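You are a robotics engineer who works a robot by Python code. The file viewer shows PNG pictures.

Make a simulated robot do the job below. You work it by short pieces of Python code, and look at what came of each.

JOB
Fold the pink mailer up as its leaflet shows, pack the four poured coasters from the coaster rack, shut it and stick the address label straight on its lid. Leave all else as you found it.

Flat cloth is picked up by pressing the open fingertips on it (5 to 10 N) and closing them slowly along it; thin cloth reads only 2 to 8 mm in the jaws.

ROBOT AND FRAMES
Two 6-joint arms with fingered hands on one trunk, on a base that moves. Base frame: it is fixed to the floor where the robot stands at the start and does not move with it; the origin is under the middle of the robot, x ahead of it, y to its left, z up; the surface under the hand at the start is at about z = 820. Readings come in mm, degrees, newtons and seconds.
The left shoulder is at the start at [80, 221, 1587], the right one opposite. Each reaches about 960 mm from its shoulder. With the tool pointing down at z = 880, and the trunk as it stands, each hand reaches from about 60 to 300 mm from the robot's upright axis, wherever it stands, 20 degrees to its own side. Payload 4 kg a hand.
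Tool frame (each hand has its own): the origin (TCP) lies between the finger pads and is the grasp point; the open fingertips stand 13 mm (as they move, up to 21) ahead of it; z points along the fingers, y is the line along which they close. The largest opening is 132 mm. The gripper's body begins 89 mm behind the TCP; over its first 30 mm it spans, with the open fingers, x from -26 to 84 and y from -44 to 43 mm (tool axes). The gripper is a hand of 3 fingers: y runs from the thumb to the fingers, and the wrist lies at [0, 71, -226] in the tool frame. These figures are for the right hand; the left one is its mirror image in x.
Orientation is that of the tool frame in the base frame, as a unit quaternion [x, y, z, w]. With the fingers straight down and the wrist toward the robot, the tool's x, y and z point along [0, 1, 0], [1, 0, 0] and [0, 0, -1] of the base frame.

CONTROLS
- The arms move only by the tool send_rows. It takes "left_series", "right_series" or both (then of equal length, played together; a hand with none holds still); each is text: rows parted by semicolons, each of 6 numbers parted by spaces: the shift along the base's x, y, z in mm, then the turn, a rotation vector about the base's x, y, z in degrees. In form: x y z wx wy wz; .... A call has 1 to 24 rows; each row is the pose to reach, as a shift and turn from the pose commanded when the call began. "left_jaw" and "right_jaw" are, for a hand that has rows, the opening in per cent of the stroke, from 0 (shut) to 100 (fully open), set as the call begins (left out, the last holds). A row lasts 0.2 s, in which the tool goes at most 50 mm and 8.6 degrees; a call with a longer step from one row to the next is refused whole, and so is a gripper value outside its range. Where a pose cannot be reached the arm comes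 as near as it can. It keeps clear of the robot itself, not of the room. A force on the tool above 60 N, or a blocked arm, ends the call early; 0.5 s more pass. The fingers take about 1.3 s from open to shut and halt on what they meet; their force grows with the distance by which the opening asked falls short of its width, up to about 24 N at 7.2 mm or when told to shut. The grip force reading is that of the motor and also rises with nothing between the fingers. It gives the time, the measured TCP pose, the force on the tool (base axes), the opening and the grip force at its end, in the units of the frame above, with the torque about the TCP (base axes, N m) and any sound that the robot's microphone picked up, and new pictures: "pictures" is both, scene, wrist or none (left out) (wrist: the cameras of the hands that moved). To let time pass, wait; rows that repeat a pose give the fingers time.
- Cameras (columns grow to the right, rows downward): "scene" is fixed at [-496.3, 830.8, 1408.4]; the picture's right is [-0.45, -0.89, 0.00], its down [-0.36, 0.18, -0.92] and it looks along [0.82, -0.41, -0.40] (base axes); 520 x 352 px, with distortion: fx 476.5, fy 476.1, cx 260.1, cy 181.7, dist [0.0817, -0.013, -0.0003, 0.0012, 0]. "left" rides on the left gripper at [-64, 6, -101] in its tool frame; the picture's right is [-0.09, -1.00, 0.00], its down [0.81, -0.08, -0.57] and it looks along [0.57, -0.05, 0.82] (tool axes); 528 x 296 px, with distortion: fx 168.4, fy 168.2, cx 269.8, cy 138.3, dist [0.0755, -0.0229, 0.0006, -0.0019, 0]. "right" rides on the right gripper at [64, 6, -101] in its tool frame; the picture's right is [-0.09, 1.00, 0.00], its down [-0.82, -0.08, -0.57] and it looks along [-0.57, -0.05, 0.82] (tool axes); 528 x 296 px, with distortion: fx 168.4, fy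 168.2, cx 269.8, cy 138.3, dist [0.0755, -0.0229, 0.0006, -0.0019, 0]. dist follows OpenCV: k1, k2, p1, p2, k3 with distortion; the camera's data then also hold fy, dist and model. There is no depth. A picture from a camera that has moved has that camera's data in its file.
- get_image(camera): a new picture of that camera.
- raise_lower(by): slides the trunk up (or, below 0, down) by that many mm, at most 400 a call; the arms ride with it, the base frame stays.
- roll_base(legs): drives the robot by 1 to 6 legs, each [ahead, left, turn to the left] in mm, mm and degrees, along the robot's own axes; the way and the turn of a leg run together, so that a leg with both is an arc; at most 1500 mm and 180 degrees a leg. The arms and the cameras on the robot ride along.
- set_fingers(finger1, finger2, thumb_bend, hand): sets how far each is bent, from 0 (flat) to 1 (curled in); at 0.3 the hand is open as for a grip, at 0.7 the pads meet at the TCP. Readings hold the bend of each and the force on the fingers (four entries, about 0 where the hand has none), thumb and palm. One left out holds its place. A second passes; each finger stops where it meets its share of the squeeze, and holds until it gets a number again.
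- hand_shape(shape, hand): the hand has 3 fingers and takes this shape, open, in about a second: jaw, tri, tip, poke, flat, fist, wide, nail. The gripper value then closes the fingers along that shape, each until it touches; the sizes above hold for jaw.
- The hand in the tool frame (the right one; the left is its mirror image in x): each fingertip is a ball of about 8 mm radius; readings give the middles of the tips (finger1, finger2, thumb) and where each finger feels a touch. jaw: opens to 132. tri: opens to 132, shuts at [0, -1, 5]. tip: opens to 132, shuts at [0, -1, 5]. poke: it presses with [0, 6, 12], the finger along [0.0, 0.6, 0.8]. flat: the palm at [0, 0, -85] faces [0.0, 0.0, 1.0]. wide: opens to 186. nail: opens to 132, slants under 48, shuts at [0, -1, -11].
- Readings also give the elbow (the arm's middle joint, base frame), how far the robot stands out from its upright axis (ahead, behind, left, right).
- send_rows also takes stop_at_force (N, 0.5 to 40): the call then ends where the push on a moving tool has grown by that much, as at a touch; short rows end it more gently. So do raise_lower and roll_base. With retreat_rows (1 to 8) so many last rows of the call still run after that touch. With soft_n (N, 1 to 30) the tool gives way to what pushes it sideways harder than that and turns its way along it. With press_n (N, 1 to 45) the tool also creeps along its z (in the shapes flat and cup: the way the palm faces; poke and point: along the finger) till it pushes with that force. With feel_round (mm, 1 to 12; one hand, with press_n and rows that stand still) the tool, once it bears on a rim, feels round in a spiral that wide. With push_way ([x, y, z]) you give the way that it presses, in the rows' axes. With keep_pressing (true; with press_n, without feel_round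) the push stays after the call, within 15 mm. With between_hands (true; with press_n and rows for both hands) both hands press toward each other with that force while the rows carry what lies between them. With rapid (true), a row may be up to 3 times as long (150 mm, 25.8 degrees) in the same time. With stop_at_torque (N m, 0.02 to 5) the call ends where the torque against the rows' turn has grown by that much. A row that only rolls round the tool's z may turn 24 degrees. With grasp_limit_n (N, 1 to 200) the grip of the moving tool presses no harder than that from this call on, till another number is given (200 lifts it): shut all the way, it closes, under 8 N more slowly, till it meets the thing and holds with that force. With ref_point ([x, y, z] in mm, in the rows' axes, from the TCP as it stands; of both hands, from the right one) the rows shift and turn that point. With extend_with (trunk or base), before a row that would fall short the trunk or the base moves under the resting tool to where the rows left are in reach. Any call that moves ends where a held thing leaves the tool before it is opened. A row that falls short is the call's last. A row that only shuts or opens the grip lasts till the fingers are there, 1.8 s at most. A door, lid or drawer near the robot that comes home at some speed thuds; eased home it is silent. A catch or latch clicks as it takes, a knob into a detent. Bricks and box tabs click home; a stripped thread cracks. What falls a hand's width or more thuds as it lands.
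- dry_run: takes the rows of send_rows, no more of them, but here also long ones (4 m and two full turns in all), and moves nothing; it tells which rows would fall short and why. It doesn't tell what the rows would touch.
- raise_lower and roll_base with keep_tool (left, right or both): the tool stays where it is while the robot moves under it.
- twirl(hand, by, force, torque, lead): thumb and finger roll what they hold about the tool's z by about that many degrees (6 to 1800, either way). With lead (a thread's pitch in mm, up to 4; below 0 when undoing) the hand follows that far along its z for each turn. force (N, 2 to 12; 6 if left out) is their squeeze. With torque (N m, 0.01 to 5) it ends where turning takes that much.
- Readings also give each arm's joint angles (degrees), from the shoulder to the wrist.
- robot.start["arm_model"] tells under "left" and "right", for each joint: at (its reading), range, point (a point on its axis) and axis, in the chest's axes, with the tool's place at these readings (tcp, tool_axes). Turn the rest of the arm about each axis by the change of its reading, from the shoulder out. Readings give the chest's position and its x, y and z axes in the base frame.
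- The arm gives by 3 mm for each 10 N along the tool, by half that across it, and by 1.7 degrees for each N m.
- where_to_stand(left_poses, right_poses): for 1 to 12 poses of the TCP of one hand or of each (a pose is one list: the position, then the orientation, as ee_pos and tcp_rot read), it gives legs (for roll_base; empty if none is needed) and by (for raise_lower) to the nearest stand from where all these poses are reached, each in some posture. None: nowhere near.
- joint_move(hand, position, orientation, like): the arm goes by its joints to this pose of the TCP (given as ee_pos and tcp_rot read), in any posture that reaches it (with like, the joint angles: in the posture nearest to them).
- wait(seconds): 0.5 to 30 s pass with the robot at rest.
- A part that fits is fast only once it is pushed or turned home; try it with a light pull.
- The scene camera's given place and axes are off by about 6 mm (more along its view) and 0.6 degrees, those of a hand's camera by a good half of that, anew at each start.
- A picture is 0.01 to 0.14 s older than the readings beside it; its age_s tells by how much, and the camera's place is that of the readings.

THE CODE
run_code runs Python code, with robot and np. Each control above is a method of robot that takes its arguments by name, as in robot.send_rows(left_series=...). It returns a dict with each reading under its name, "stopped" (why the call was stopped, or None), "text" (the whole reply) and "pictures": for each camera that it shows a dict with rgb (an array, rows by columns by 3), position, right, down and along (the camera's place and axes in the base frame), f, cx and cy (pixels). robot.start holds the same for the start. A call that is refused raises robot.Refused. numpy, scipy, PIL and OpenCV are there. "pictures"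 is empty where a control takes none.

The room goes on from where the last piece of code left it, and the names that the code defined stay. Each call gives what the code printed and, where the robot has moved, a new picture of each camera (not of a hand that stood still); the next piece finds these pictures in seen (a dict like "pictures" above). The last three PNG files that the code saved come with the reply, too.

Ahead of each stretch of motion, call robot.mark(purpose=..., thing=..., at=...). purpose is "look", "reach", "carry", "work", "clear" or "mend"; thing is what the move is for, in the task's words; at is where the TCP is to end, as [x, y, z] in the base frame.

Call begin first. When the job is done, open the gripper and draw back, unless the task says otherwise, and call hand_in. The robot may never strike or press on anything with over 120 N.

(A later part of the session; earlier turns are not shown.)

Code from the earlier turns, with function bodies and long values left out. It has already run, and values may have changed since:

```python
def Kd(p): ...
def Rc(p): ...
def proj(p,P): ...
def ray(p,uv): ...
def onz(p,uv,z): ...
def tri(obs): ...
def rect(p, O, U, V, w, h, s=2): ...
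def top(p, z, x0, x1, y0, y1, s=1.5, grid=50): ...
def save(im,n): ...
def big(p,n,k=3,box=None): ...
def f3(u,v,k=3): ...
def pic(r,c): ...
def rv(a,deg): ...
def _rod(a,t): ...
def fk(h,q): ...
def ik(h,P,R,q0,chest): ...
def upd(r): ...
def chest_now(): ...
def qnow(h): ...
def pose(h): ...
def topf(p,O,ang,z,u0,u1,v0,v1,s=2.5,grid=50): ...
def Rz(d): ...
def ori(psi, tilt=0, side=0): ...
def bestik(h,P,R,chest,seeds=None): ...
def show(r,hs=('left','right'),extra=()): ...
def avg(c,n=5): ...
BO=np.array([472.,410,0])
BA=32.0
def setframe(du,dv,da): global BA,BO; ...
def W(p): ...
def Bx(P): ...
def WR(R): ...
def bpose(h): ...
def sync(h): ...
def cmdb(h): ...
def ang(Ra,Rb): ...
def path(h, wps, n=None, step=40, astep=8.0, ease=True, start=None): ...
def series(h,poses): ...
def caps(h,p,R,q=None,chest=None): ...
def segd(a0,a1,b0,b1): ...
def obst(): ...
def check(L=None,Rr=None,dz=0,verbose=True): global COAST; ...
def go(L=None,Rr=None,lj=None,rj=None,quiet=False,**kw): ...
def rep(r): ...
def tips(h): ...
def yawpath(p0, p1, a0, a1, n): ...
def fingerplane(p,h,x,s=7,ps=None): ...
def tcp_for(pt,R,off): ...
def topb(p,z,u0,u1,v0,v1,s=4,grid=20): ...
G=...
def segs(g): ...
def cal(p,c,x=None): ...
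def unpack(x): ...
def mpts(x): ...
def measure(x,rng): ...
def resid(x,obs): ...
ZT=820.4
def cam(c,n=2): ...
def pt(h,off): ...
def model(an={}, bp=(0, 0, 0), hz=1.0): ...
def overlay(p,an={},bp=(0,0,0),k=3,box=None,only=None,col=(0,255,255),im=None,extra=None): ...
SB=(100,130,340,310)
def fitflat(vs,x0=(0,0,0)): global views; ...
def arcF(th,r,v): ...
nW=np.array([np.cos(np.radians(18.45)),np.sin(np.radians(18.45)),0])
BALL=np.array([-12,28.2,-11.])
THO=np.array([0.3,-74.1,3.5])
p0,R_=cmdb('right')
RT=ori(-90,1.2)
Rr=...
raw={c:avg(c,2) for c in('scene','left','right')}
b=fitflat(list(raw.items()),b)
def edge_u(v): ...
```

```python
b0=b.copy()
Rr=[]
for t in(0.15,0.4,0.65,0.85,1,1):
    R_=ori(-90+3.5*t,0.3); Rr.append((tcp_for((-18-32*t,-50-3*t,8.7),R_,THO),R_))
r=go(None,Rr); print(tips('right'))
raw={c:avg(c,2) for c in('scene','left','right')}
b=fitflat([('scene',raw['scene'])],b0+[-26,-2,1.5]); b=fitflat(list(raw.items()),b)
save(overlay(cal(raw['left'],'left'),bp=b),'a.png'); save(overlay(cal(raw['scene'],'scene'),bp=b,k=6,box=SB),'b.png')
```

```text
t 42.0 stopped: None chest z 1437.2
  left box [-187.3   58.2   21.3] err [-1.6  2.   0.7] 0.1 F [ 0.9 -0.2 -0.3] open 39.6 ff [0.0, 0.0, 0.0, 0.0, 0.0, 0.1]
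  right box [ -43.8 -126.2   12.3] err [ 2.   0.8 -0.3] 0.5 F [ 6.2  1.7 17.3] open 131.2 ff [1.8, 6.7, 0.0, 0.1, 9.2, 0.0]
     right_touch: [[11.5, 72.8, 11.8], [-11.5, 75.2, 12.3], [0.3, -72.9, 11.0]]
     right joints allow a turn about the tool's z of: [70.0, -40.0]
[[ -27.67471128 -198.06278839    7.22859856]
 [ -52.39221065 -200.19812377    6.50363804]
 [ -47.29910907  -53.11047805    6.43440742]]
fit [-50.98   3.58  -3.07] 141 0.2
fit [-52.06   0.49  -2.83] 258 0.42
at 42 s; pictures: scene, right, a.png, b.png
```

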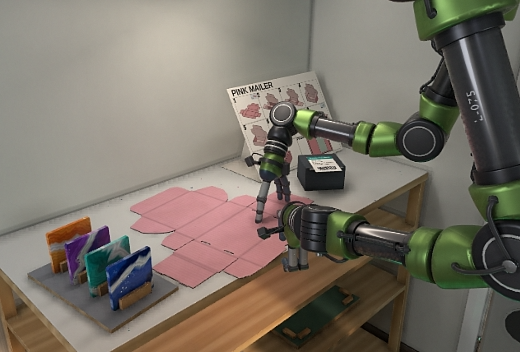

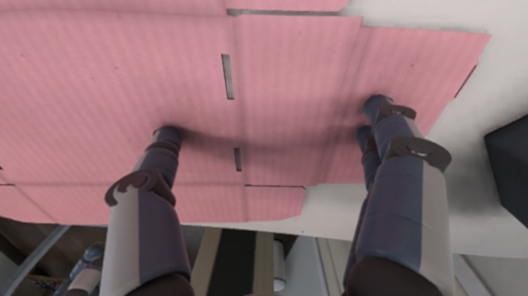

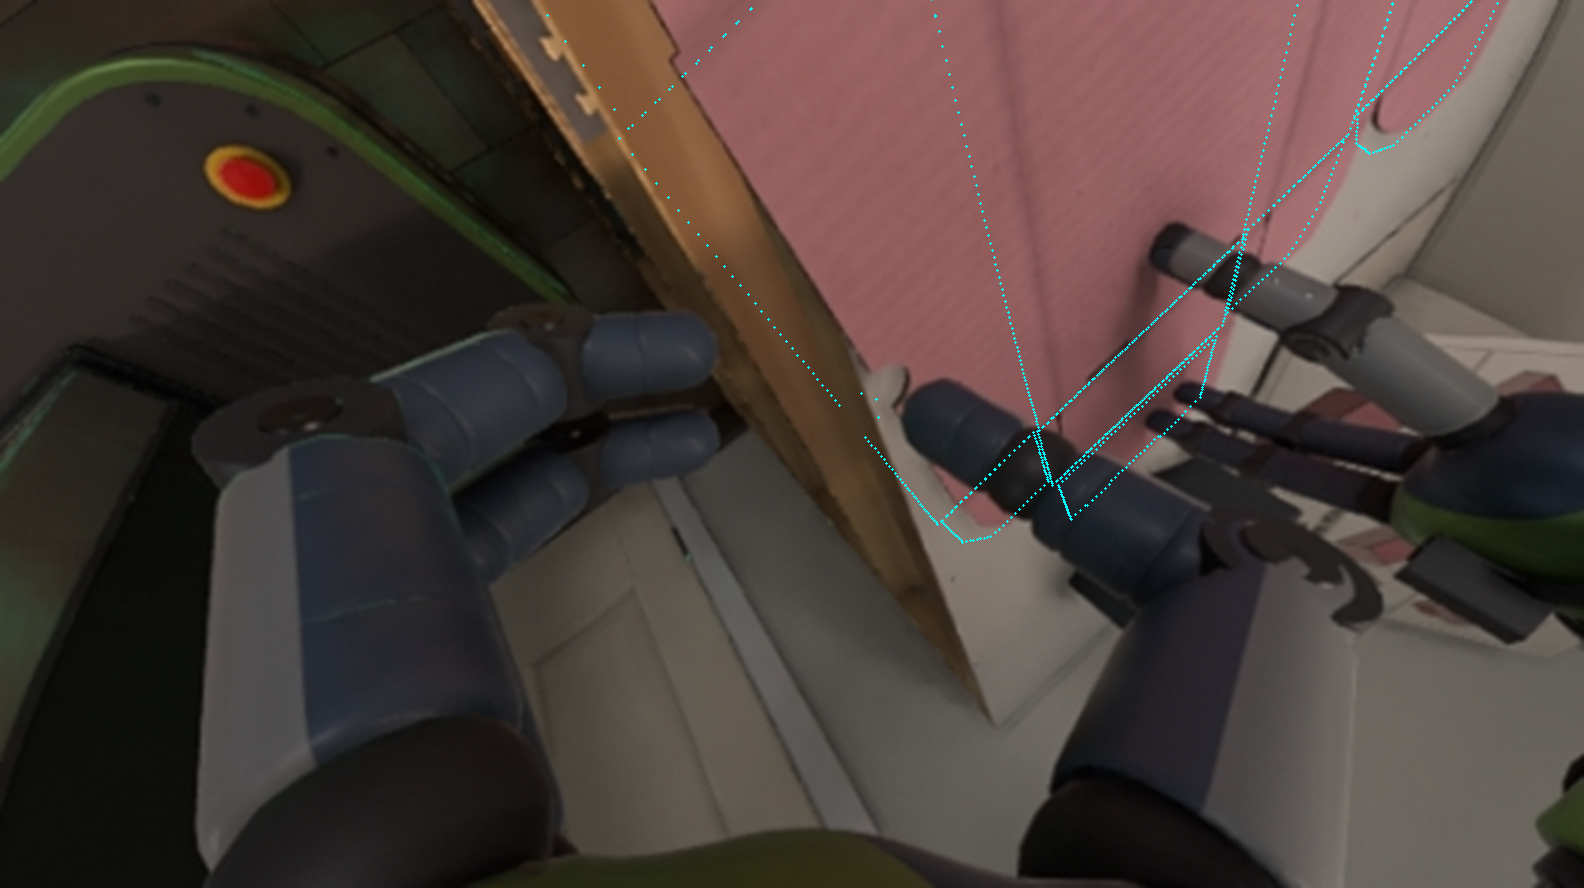

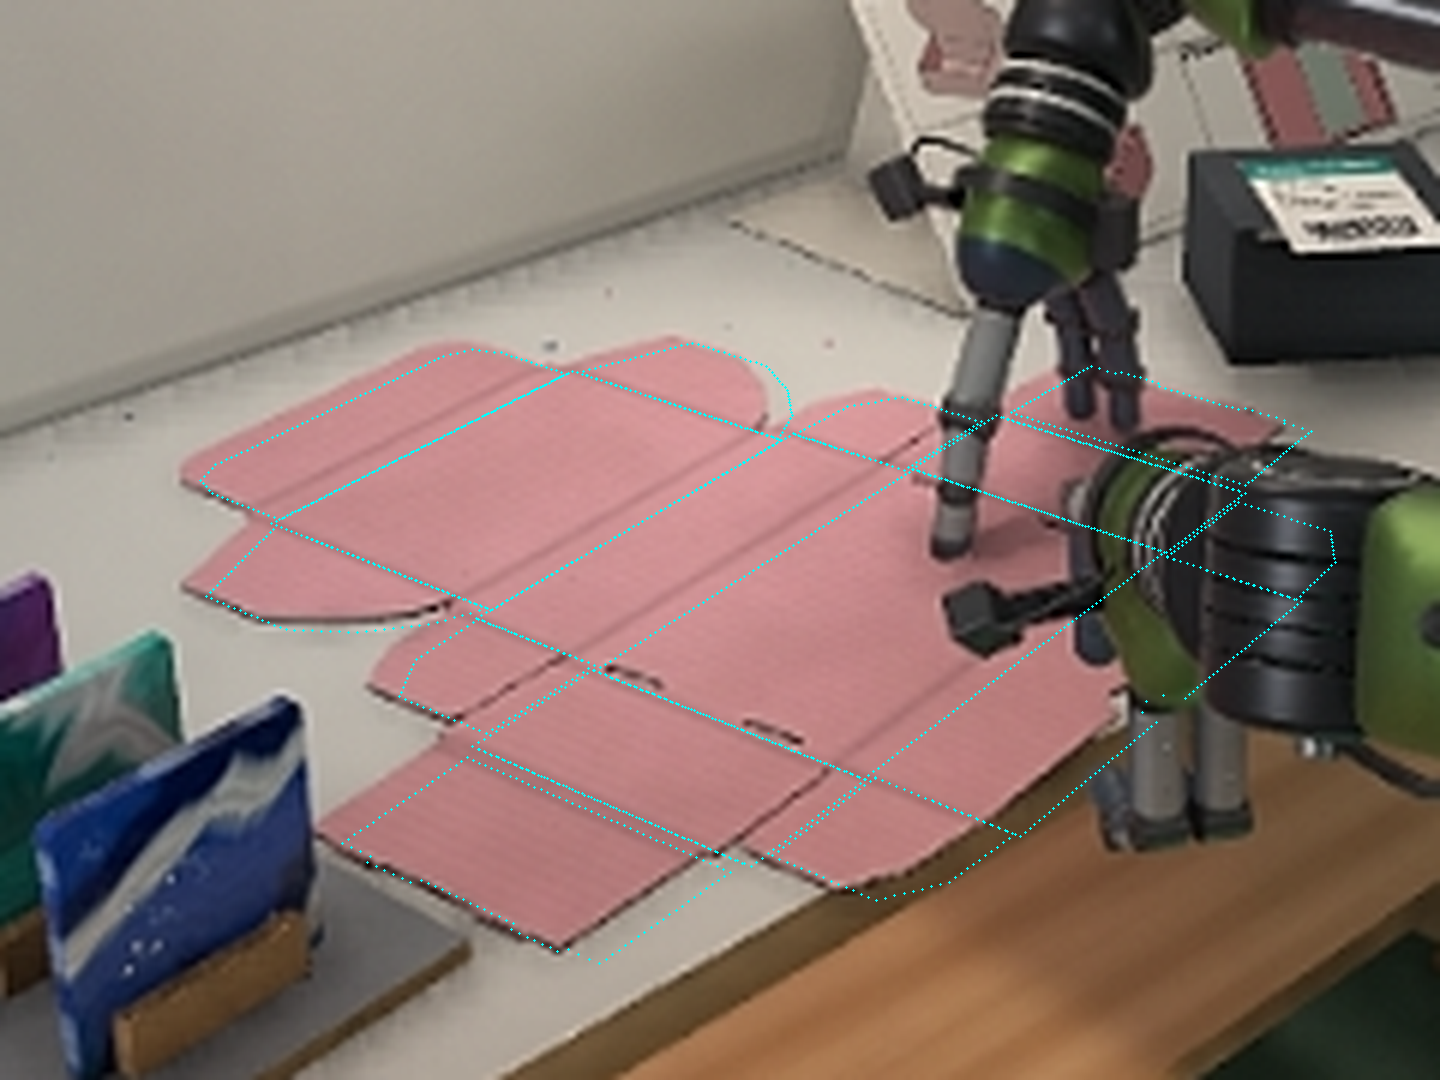

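```python
b=fitflat([('scene',raw['scene'])],(-37,3,-3.3)); b=fitflat(list(raw.items()),b)
setframe(*b)
print([(v,round(edge_u(v),1)) for v in(0,50,80,100,150,245)],BA,BO)
pl=cal(raw['left'],'left')
save(overlay(pl),'a.png'); print(np.round(tips('right')),np.round(tips('left')))
print(np.round([Bx(q) for q in onz(cal(raw['right'],'right'),[(330,233),(520,256)],ZT)],1))
```

```text
fit [-38.15   2.69  -3.25] 234 0.14
fit [-37.52   0.62  -3.03] 403 0.28
[(0, np.float64(-141.8)), (50, np.float64(-133.6)), (80, np.float64(-128.7)), (100, np.float64(-125.4)), (150, np.float64(-117.3)), (245, np.float64(-101.8))] 27.71227949405728 [440.95506556 396.90757865   0.        ]
[[  20. -198.    7.]
 [  -4. -201.    7.]
 [  -7.  -54.    6.]] [[-168.   78.   15.]
 [-184.   58.   16.]
 [-138.   38.   47.]]
[[-162.  -211.3    0. ]
 [-223.4 -514.9    0. ]]
at 42 s; pictures: a.png
```

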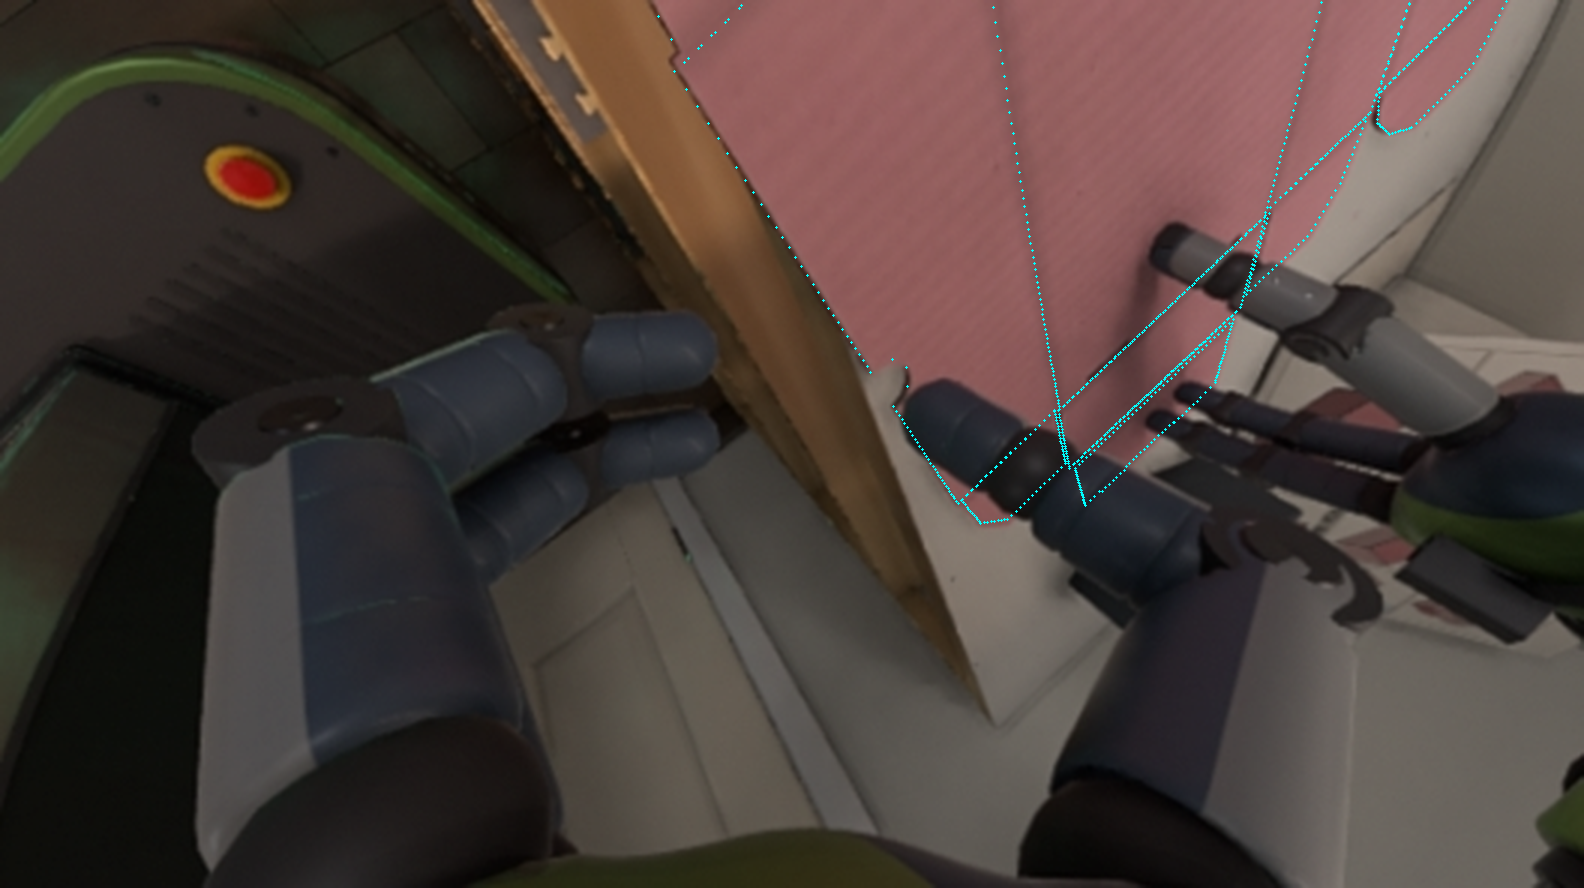

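```python
sync('left')
def wallF(th,r,v,d=9.5):
    t=np.radians(th); return np.array([-G['b']-r*np.cos(t)-d*np.sin(t),v,1+r*np.sin(t)-d*np.cos(t)])
pr,Rr_=cmdb('right'); tp=pr+Rr_@THO; print(tp)
psiR=np.degrees(np.arctan2(Rr_[1,1],Rr_[0,1])); print(psiR)
Rr=[(tcp_for(tp+[1*t,0,-4.5*t],ori(psiR,0.3+7*t),THO),ori(psiR,0.3+7*t)) for t in(0.33,0.66,1)]
seq=[((-165,86,2),-32),((-153,91,-11),-32),((-141,92,-13),-32),((-136.5,92,-11),-32),((-136,92,-4),-32),((-135,92,3),-32),((-131,92,10),-31),(wallF(25,61,92),-29),(wallF(35,58,92),-26),(wallF(45,57,92),-23)]
L=[(tcp_for(q,ori(140,t),BALL),ori(140,t)) for q,t in seq]
res=check(L,Rr)
robot.mark(purpose='work',thing='front wall of the pink mailer',at=list(W(L[-1][0])))
r=go(L,Rr); print(np.round(tips('left'),1),np.round(tips('right'),1))
save(overlay(cam('left'),{'F':45}),'a.png'); save(overlay(cam('scene'),{'F':45},k=6,box=SB),'b.png')
```

```text
[ -9.62396033 -54.20441125   8.7       ]
-83.46988753326777
{'left margin': (32.1, (0, 2)), 'left table': (46.5, (2, 'palm')), 'right margin': (22.1, (0, 6))}
  end q {'left': [-9.0, -25.0, 114.0, 47.0, -40.0, 125.0], 'right': [-10.0, 9.0, 87.0, 33.0, -93.0, 97.0]}
t 44.7 stopped: None chest z 1437.8
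  left box [-100.9   62.7   33.5] err [-2.7 -0.7 -2. ] 0.5 F [-4.3  2.5 -3. ] open 39.9 ff [4.7, 0.0, 0.0, 0.0, 0.1, 0.0]
  right box [  -0.  -125.5   18.3] err [0.6 1.3 1.2] 2.1 F [ 5.  -2.2 16.5] open 131.2 ff [0.1, 0.1, 0.0, 0.1, 16.7, 0.1]
     left_touch: [[-13.8, 25.0, -14.2], -, -]
     right_touch: [-, -, [-1.5, -79.8, 9.5]]
     left joints allow a turn about the tool's z of: [120.0, -10.0]
     right joints allow a turn about the tool's z of: [70.0, -40.0]
[[-117.    91.8   32.2]
 [-132.4   72.4   32.3]
 [ -83.9   48.9   55.8]] [[  19.4 -198.4   19.9]
 [  -4.5 -200.7   19.9]
 [  -7.3  -50.7    6.7]]
at 45 s; pictures: scene, right, left, a.png, b.png
```

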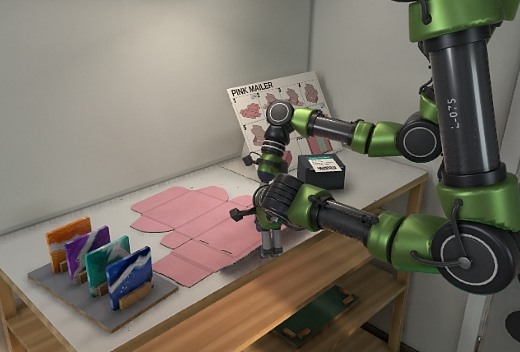

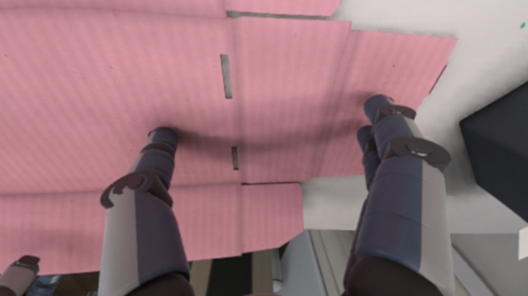

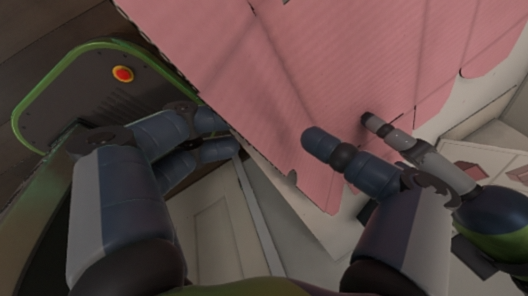

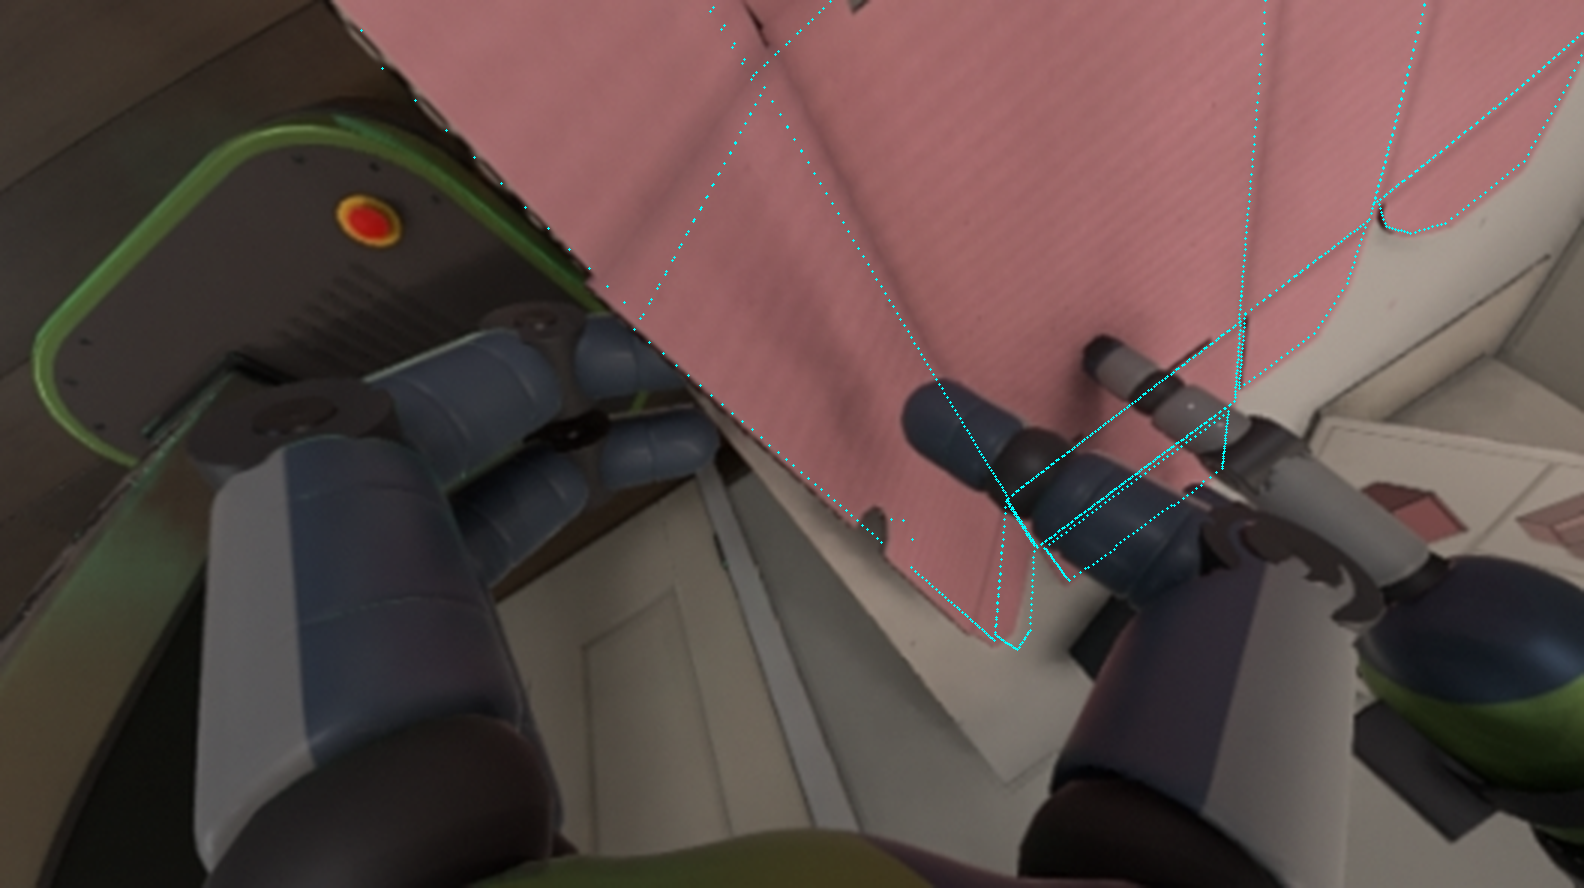

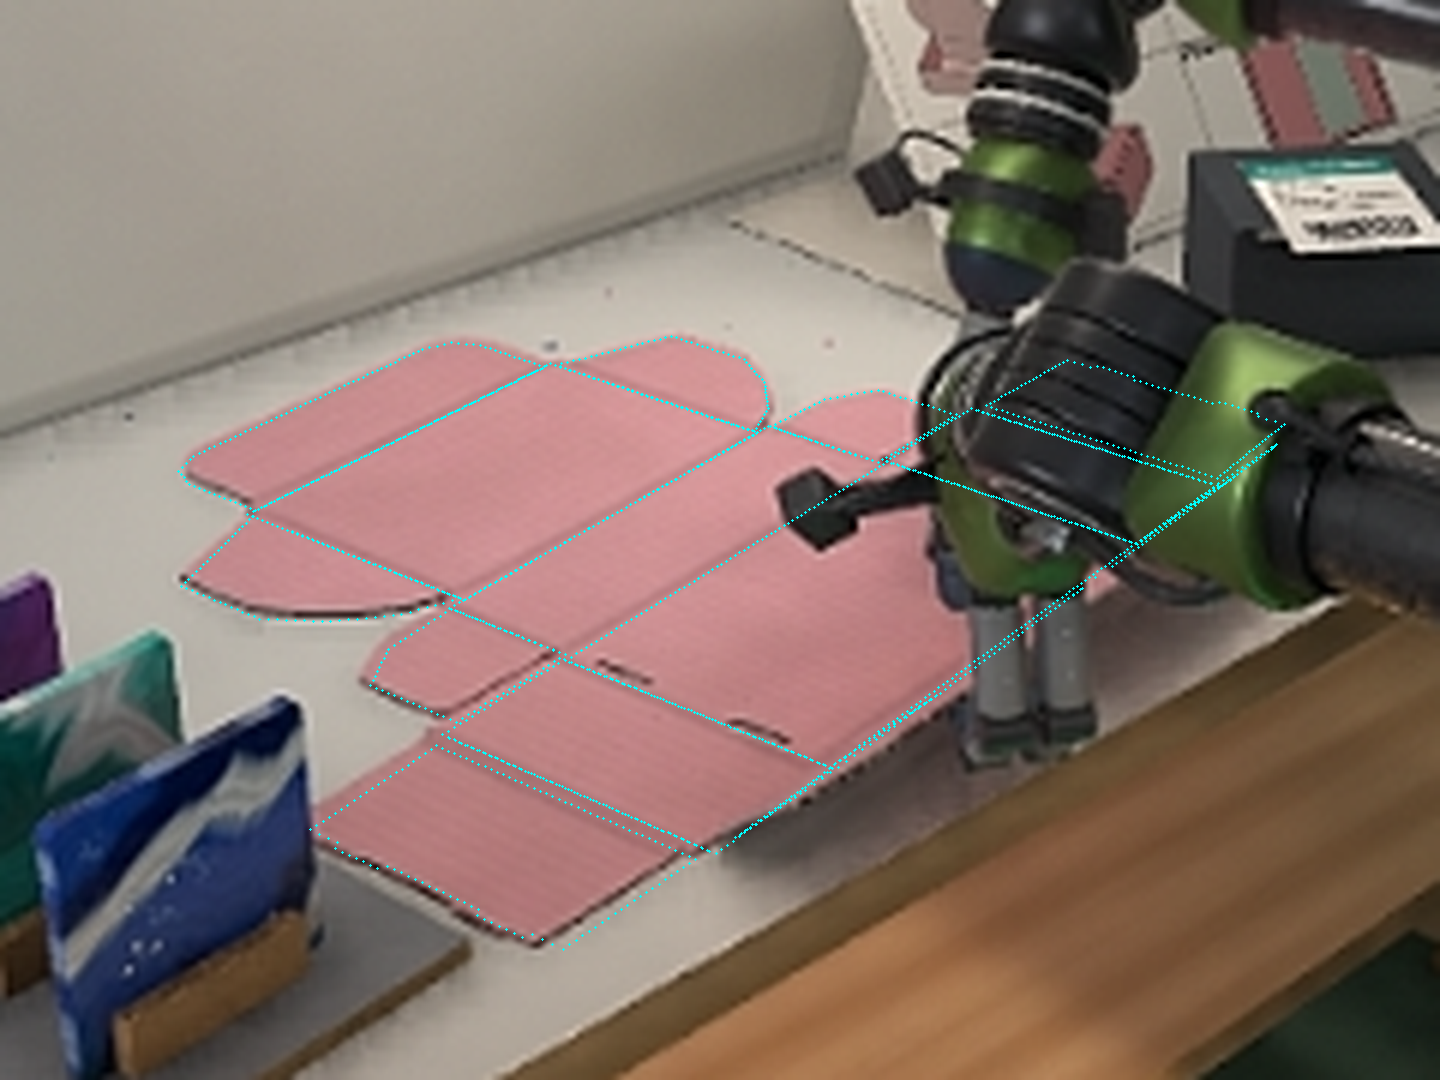

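```python
setframe(1.5,0,-1.1)
pr,Rr_=cmdb('right'); tp=pr+Rr_@THO; psiR=np.degrees(np.arctan2(Rr_[1,1],Rr_[0,1])); print(tp,psiR)
Rr=[(tcp_for(tp+[0,0,-1.5*t],ori(psiR,7.3-5.3*t),THO),ori(psiR,7.3-5.3*t)) for t in(0.5,1)]
seq=[(wallF(43,58,90),-23),(wallF(47,59,88),-22),(wallF(55,59,80),-19),(wallF(65,59,72),-15),(wallF(75,59,65),-11),(wallF(85,59,60),-7),(wallF(95,59,58),-3),(wallF(104,59,58),0),(wallF(112,59,58),2),(wallF(118,59,58),3),(wallF(118,59,58),3)]
L=[(tcp_for(q,ori(139,t),BALL),ori(139,t)) for q,t in seq]
res=check(L,Rr)
r=go(L,Rr); print(np.round(tips('left'),1),np.round(tips('right'),1))
save(overlay(cam('right'),{'F':113}),'a.png'); save(overlay(cam('scene'),{'F':113},k=6,box=SB),'b.png')
```

```text
[ -9.08150854 -54.38877618   4.2       ] -82.36988753326776
{'left margin': (16.5, (9, 7)), 'right margin': (22.6, (0, 6))}
  end q {'left': [-19.0, -1.0, 102.0, 15.0, -68.0, 155.0], 'right': [-7.0, 9.0, 85.0, 38.0, -92.0, 93.0]}
t 47.8 stopped: None chest z 1437.8
  left box [-35.1  30.8  45.5] err [-0.7 -0.1  0.4] 0.4 F [-3.5  0.9  0.3] open 39.4 ff [3.4, 0.0, 0.1, 0.0, 0.1, 0.1]
  right box [   0.6 -126.8   13.5] err [0.1 0.9 4.7] 1.6 F [ 3.7  0.9 21.9] open 131.1 ff [1.7, 3.3, 0.1, 0.1, 16.7, 0.1]
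     left_touch: [[-15.8, 21.6, -3.5], -, -]
     right_touch: [[11.2, 73.9, 10.9], [-12.8, 73.9, 11.1], [0.2, -76.0, 9.9]]
     left joints allow a turn about the tool's z of: [80.0, -10.0]
     right joints allow a turn about the tool's z of: [70.0, -40.0]
[[-47.4  56.4  59.4]
 [-64.5  39.4  57.8]
 [-12.6  11.8  56. ]] [[  21.6 -199.1    9. ]
 [  -2.4 -202.     8.9]
 [  -8.3  -51.5    8.2]]
at 48 s; pictures: scene, right, left, a.png, b.png
```

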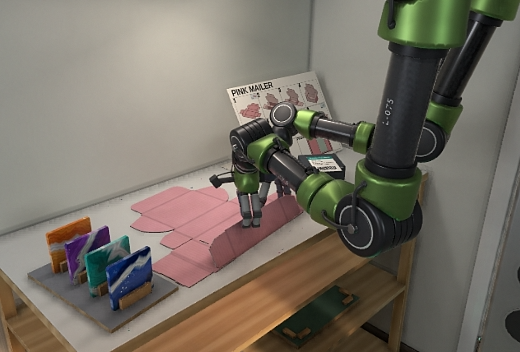

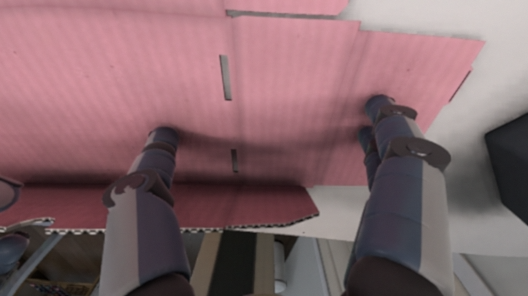

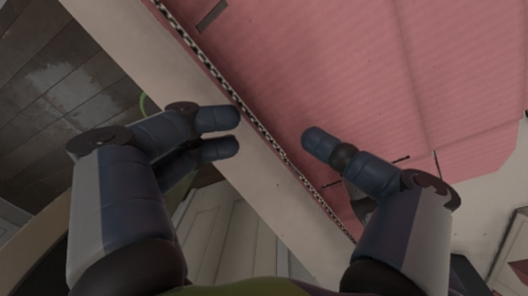

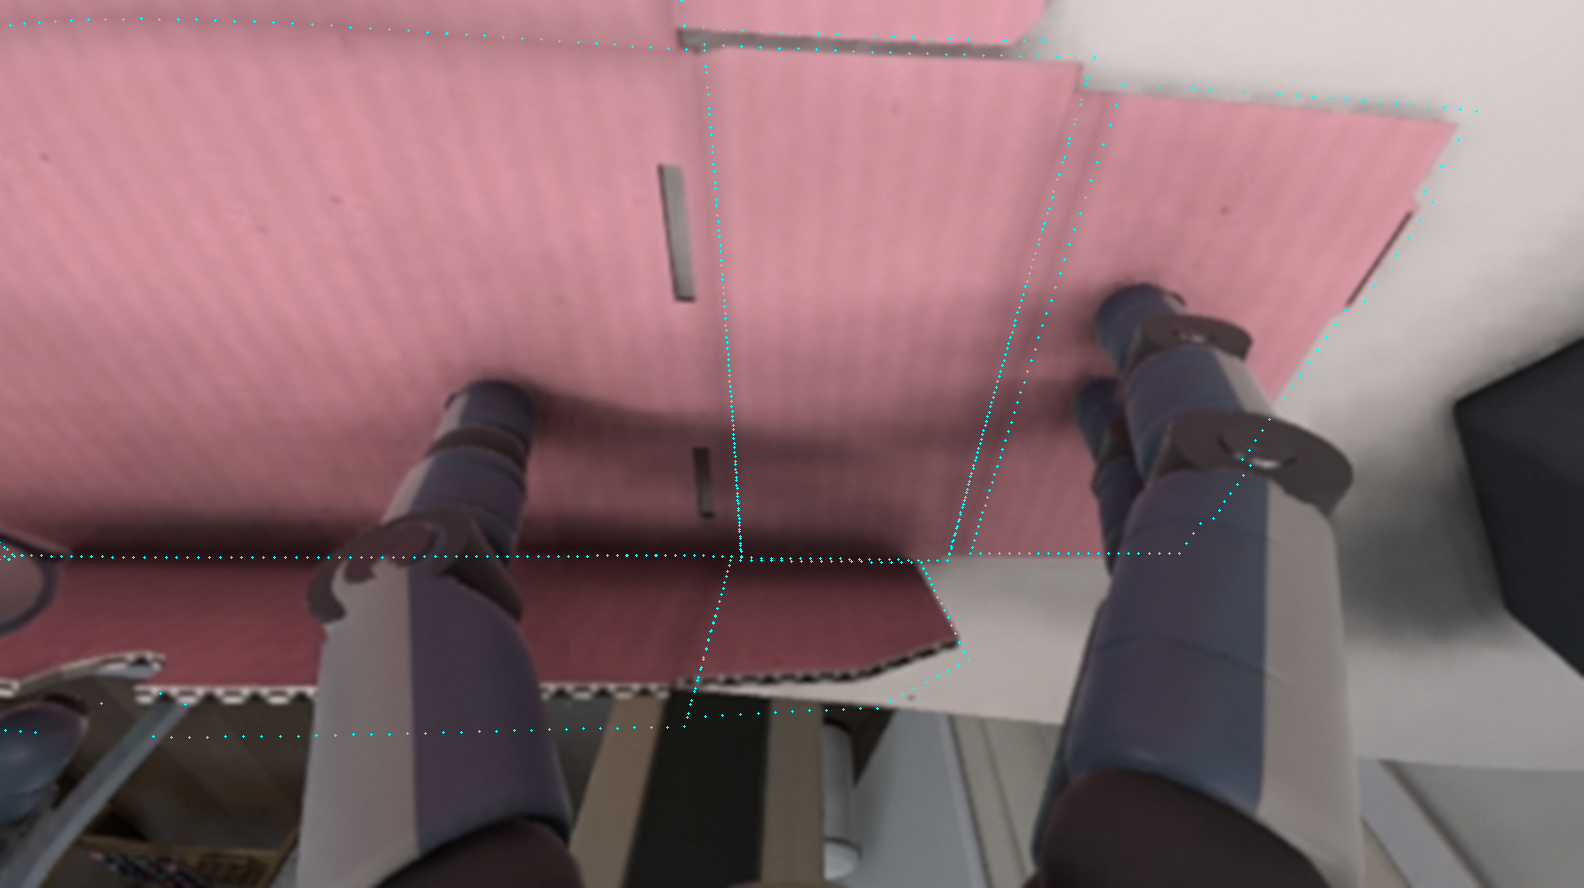

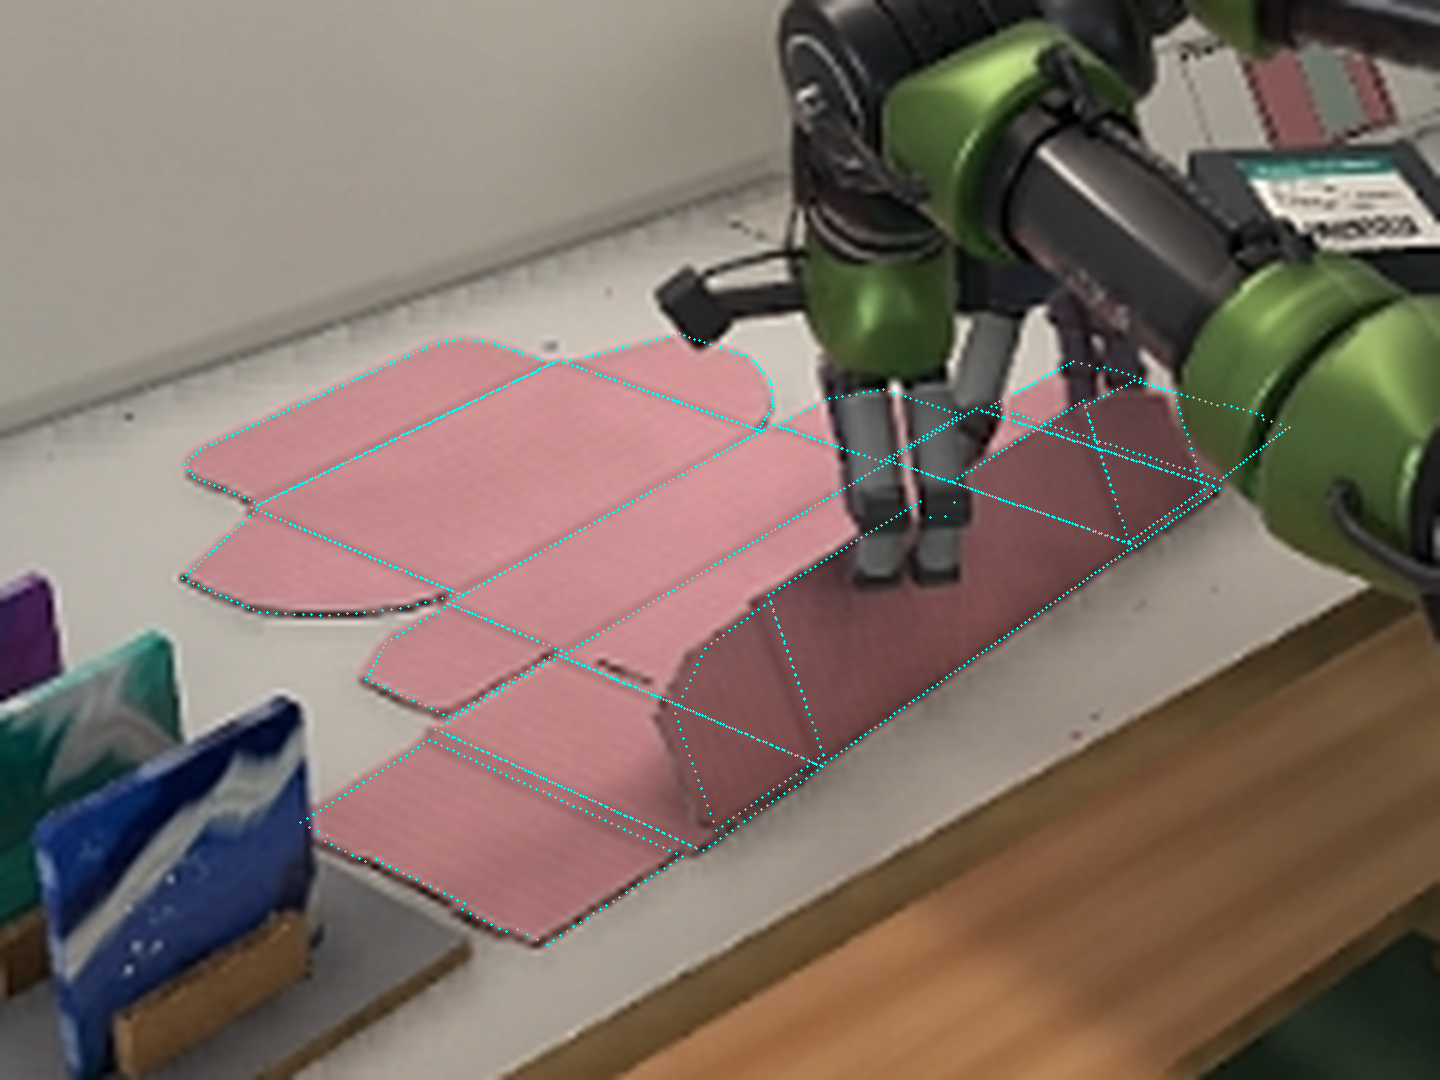

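```python
seq=[(wallF(110,59,58),2),(wallF(100,59,58),0),(wallF(88,59,58),-3),(wallF(76,59,58),-6),(wallF(70,59,58),-8)]
L=[(tcp_for(q,ori(139,t),BALL),ori(139,t)) for q,t in seq]
r=go(L); print(np.round(tips('left'),1))
pr_=cam('right'); ps_=cam('scene'); pl_=cam('left')
def multi(p,ans,k=3,box=None,only=None,bp=(0,0,0)):
    im=None
    for an,col in zip(ans,[(0,255,255),(255,255,0),(0,255,0),(255,255,255)]): im=overlay(p,an,bp,k=k,box=box,only=only,col=col,im=im)
    return im
ans=[{'F':a} for a in(80,90,100)]
save(multi(pr_,ans,only=['F','EFr','EFl']),'a.png'); save(multi(ps_,ans,6,SB,['F','EFr','EFl']),'b.png'); save(multi(pl_,ans,only=['F','EFr','EFl']),'c.png')
```

```text
t 49.5 stopped: None chest z 1437.8
  left box [-82.1  28.5  47.2] err [-0.7 -1.1  1. ] 0.4 F [-1.5 -0.3  0.4] open 38.6 ff [0.5, 0.0, 0.1, 0.0, 0.0, 0.1]
  right box [   0.6 -126.8   13.7] err [0.1 0.9 4.9] 1.9 F [ 4.3  0.2 22.5] open 131.2 ff [3.0, 1.7, 0.0, 0.0, 17.5, 0.0]
     left_touch: [[-15.5, 21.4, -13.0], -, -]
     right_touch: [[10.9, 74.4, 10.9], [-11.9, 73.7, 11.3], [-0.2, -73.9, 9.8]]
     left joints allow a turn about the tool's z of: [90.0, -10.0]
[[ -95.2   55.9   53.1]
 [-112.9   38.5   53.9]
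 [ -61.6   11.1   63.2]]
at 49 s; pictures: scene, left, a.png, b.png, c.png
```

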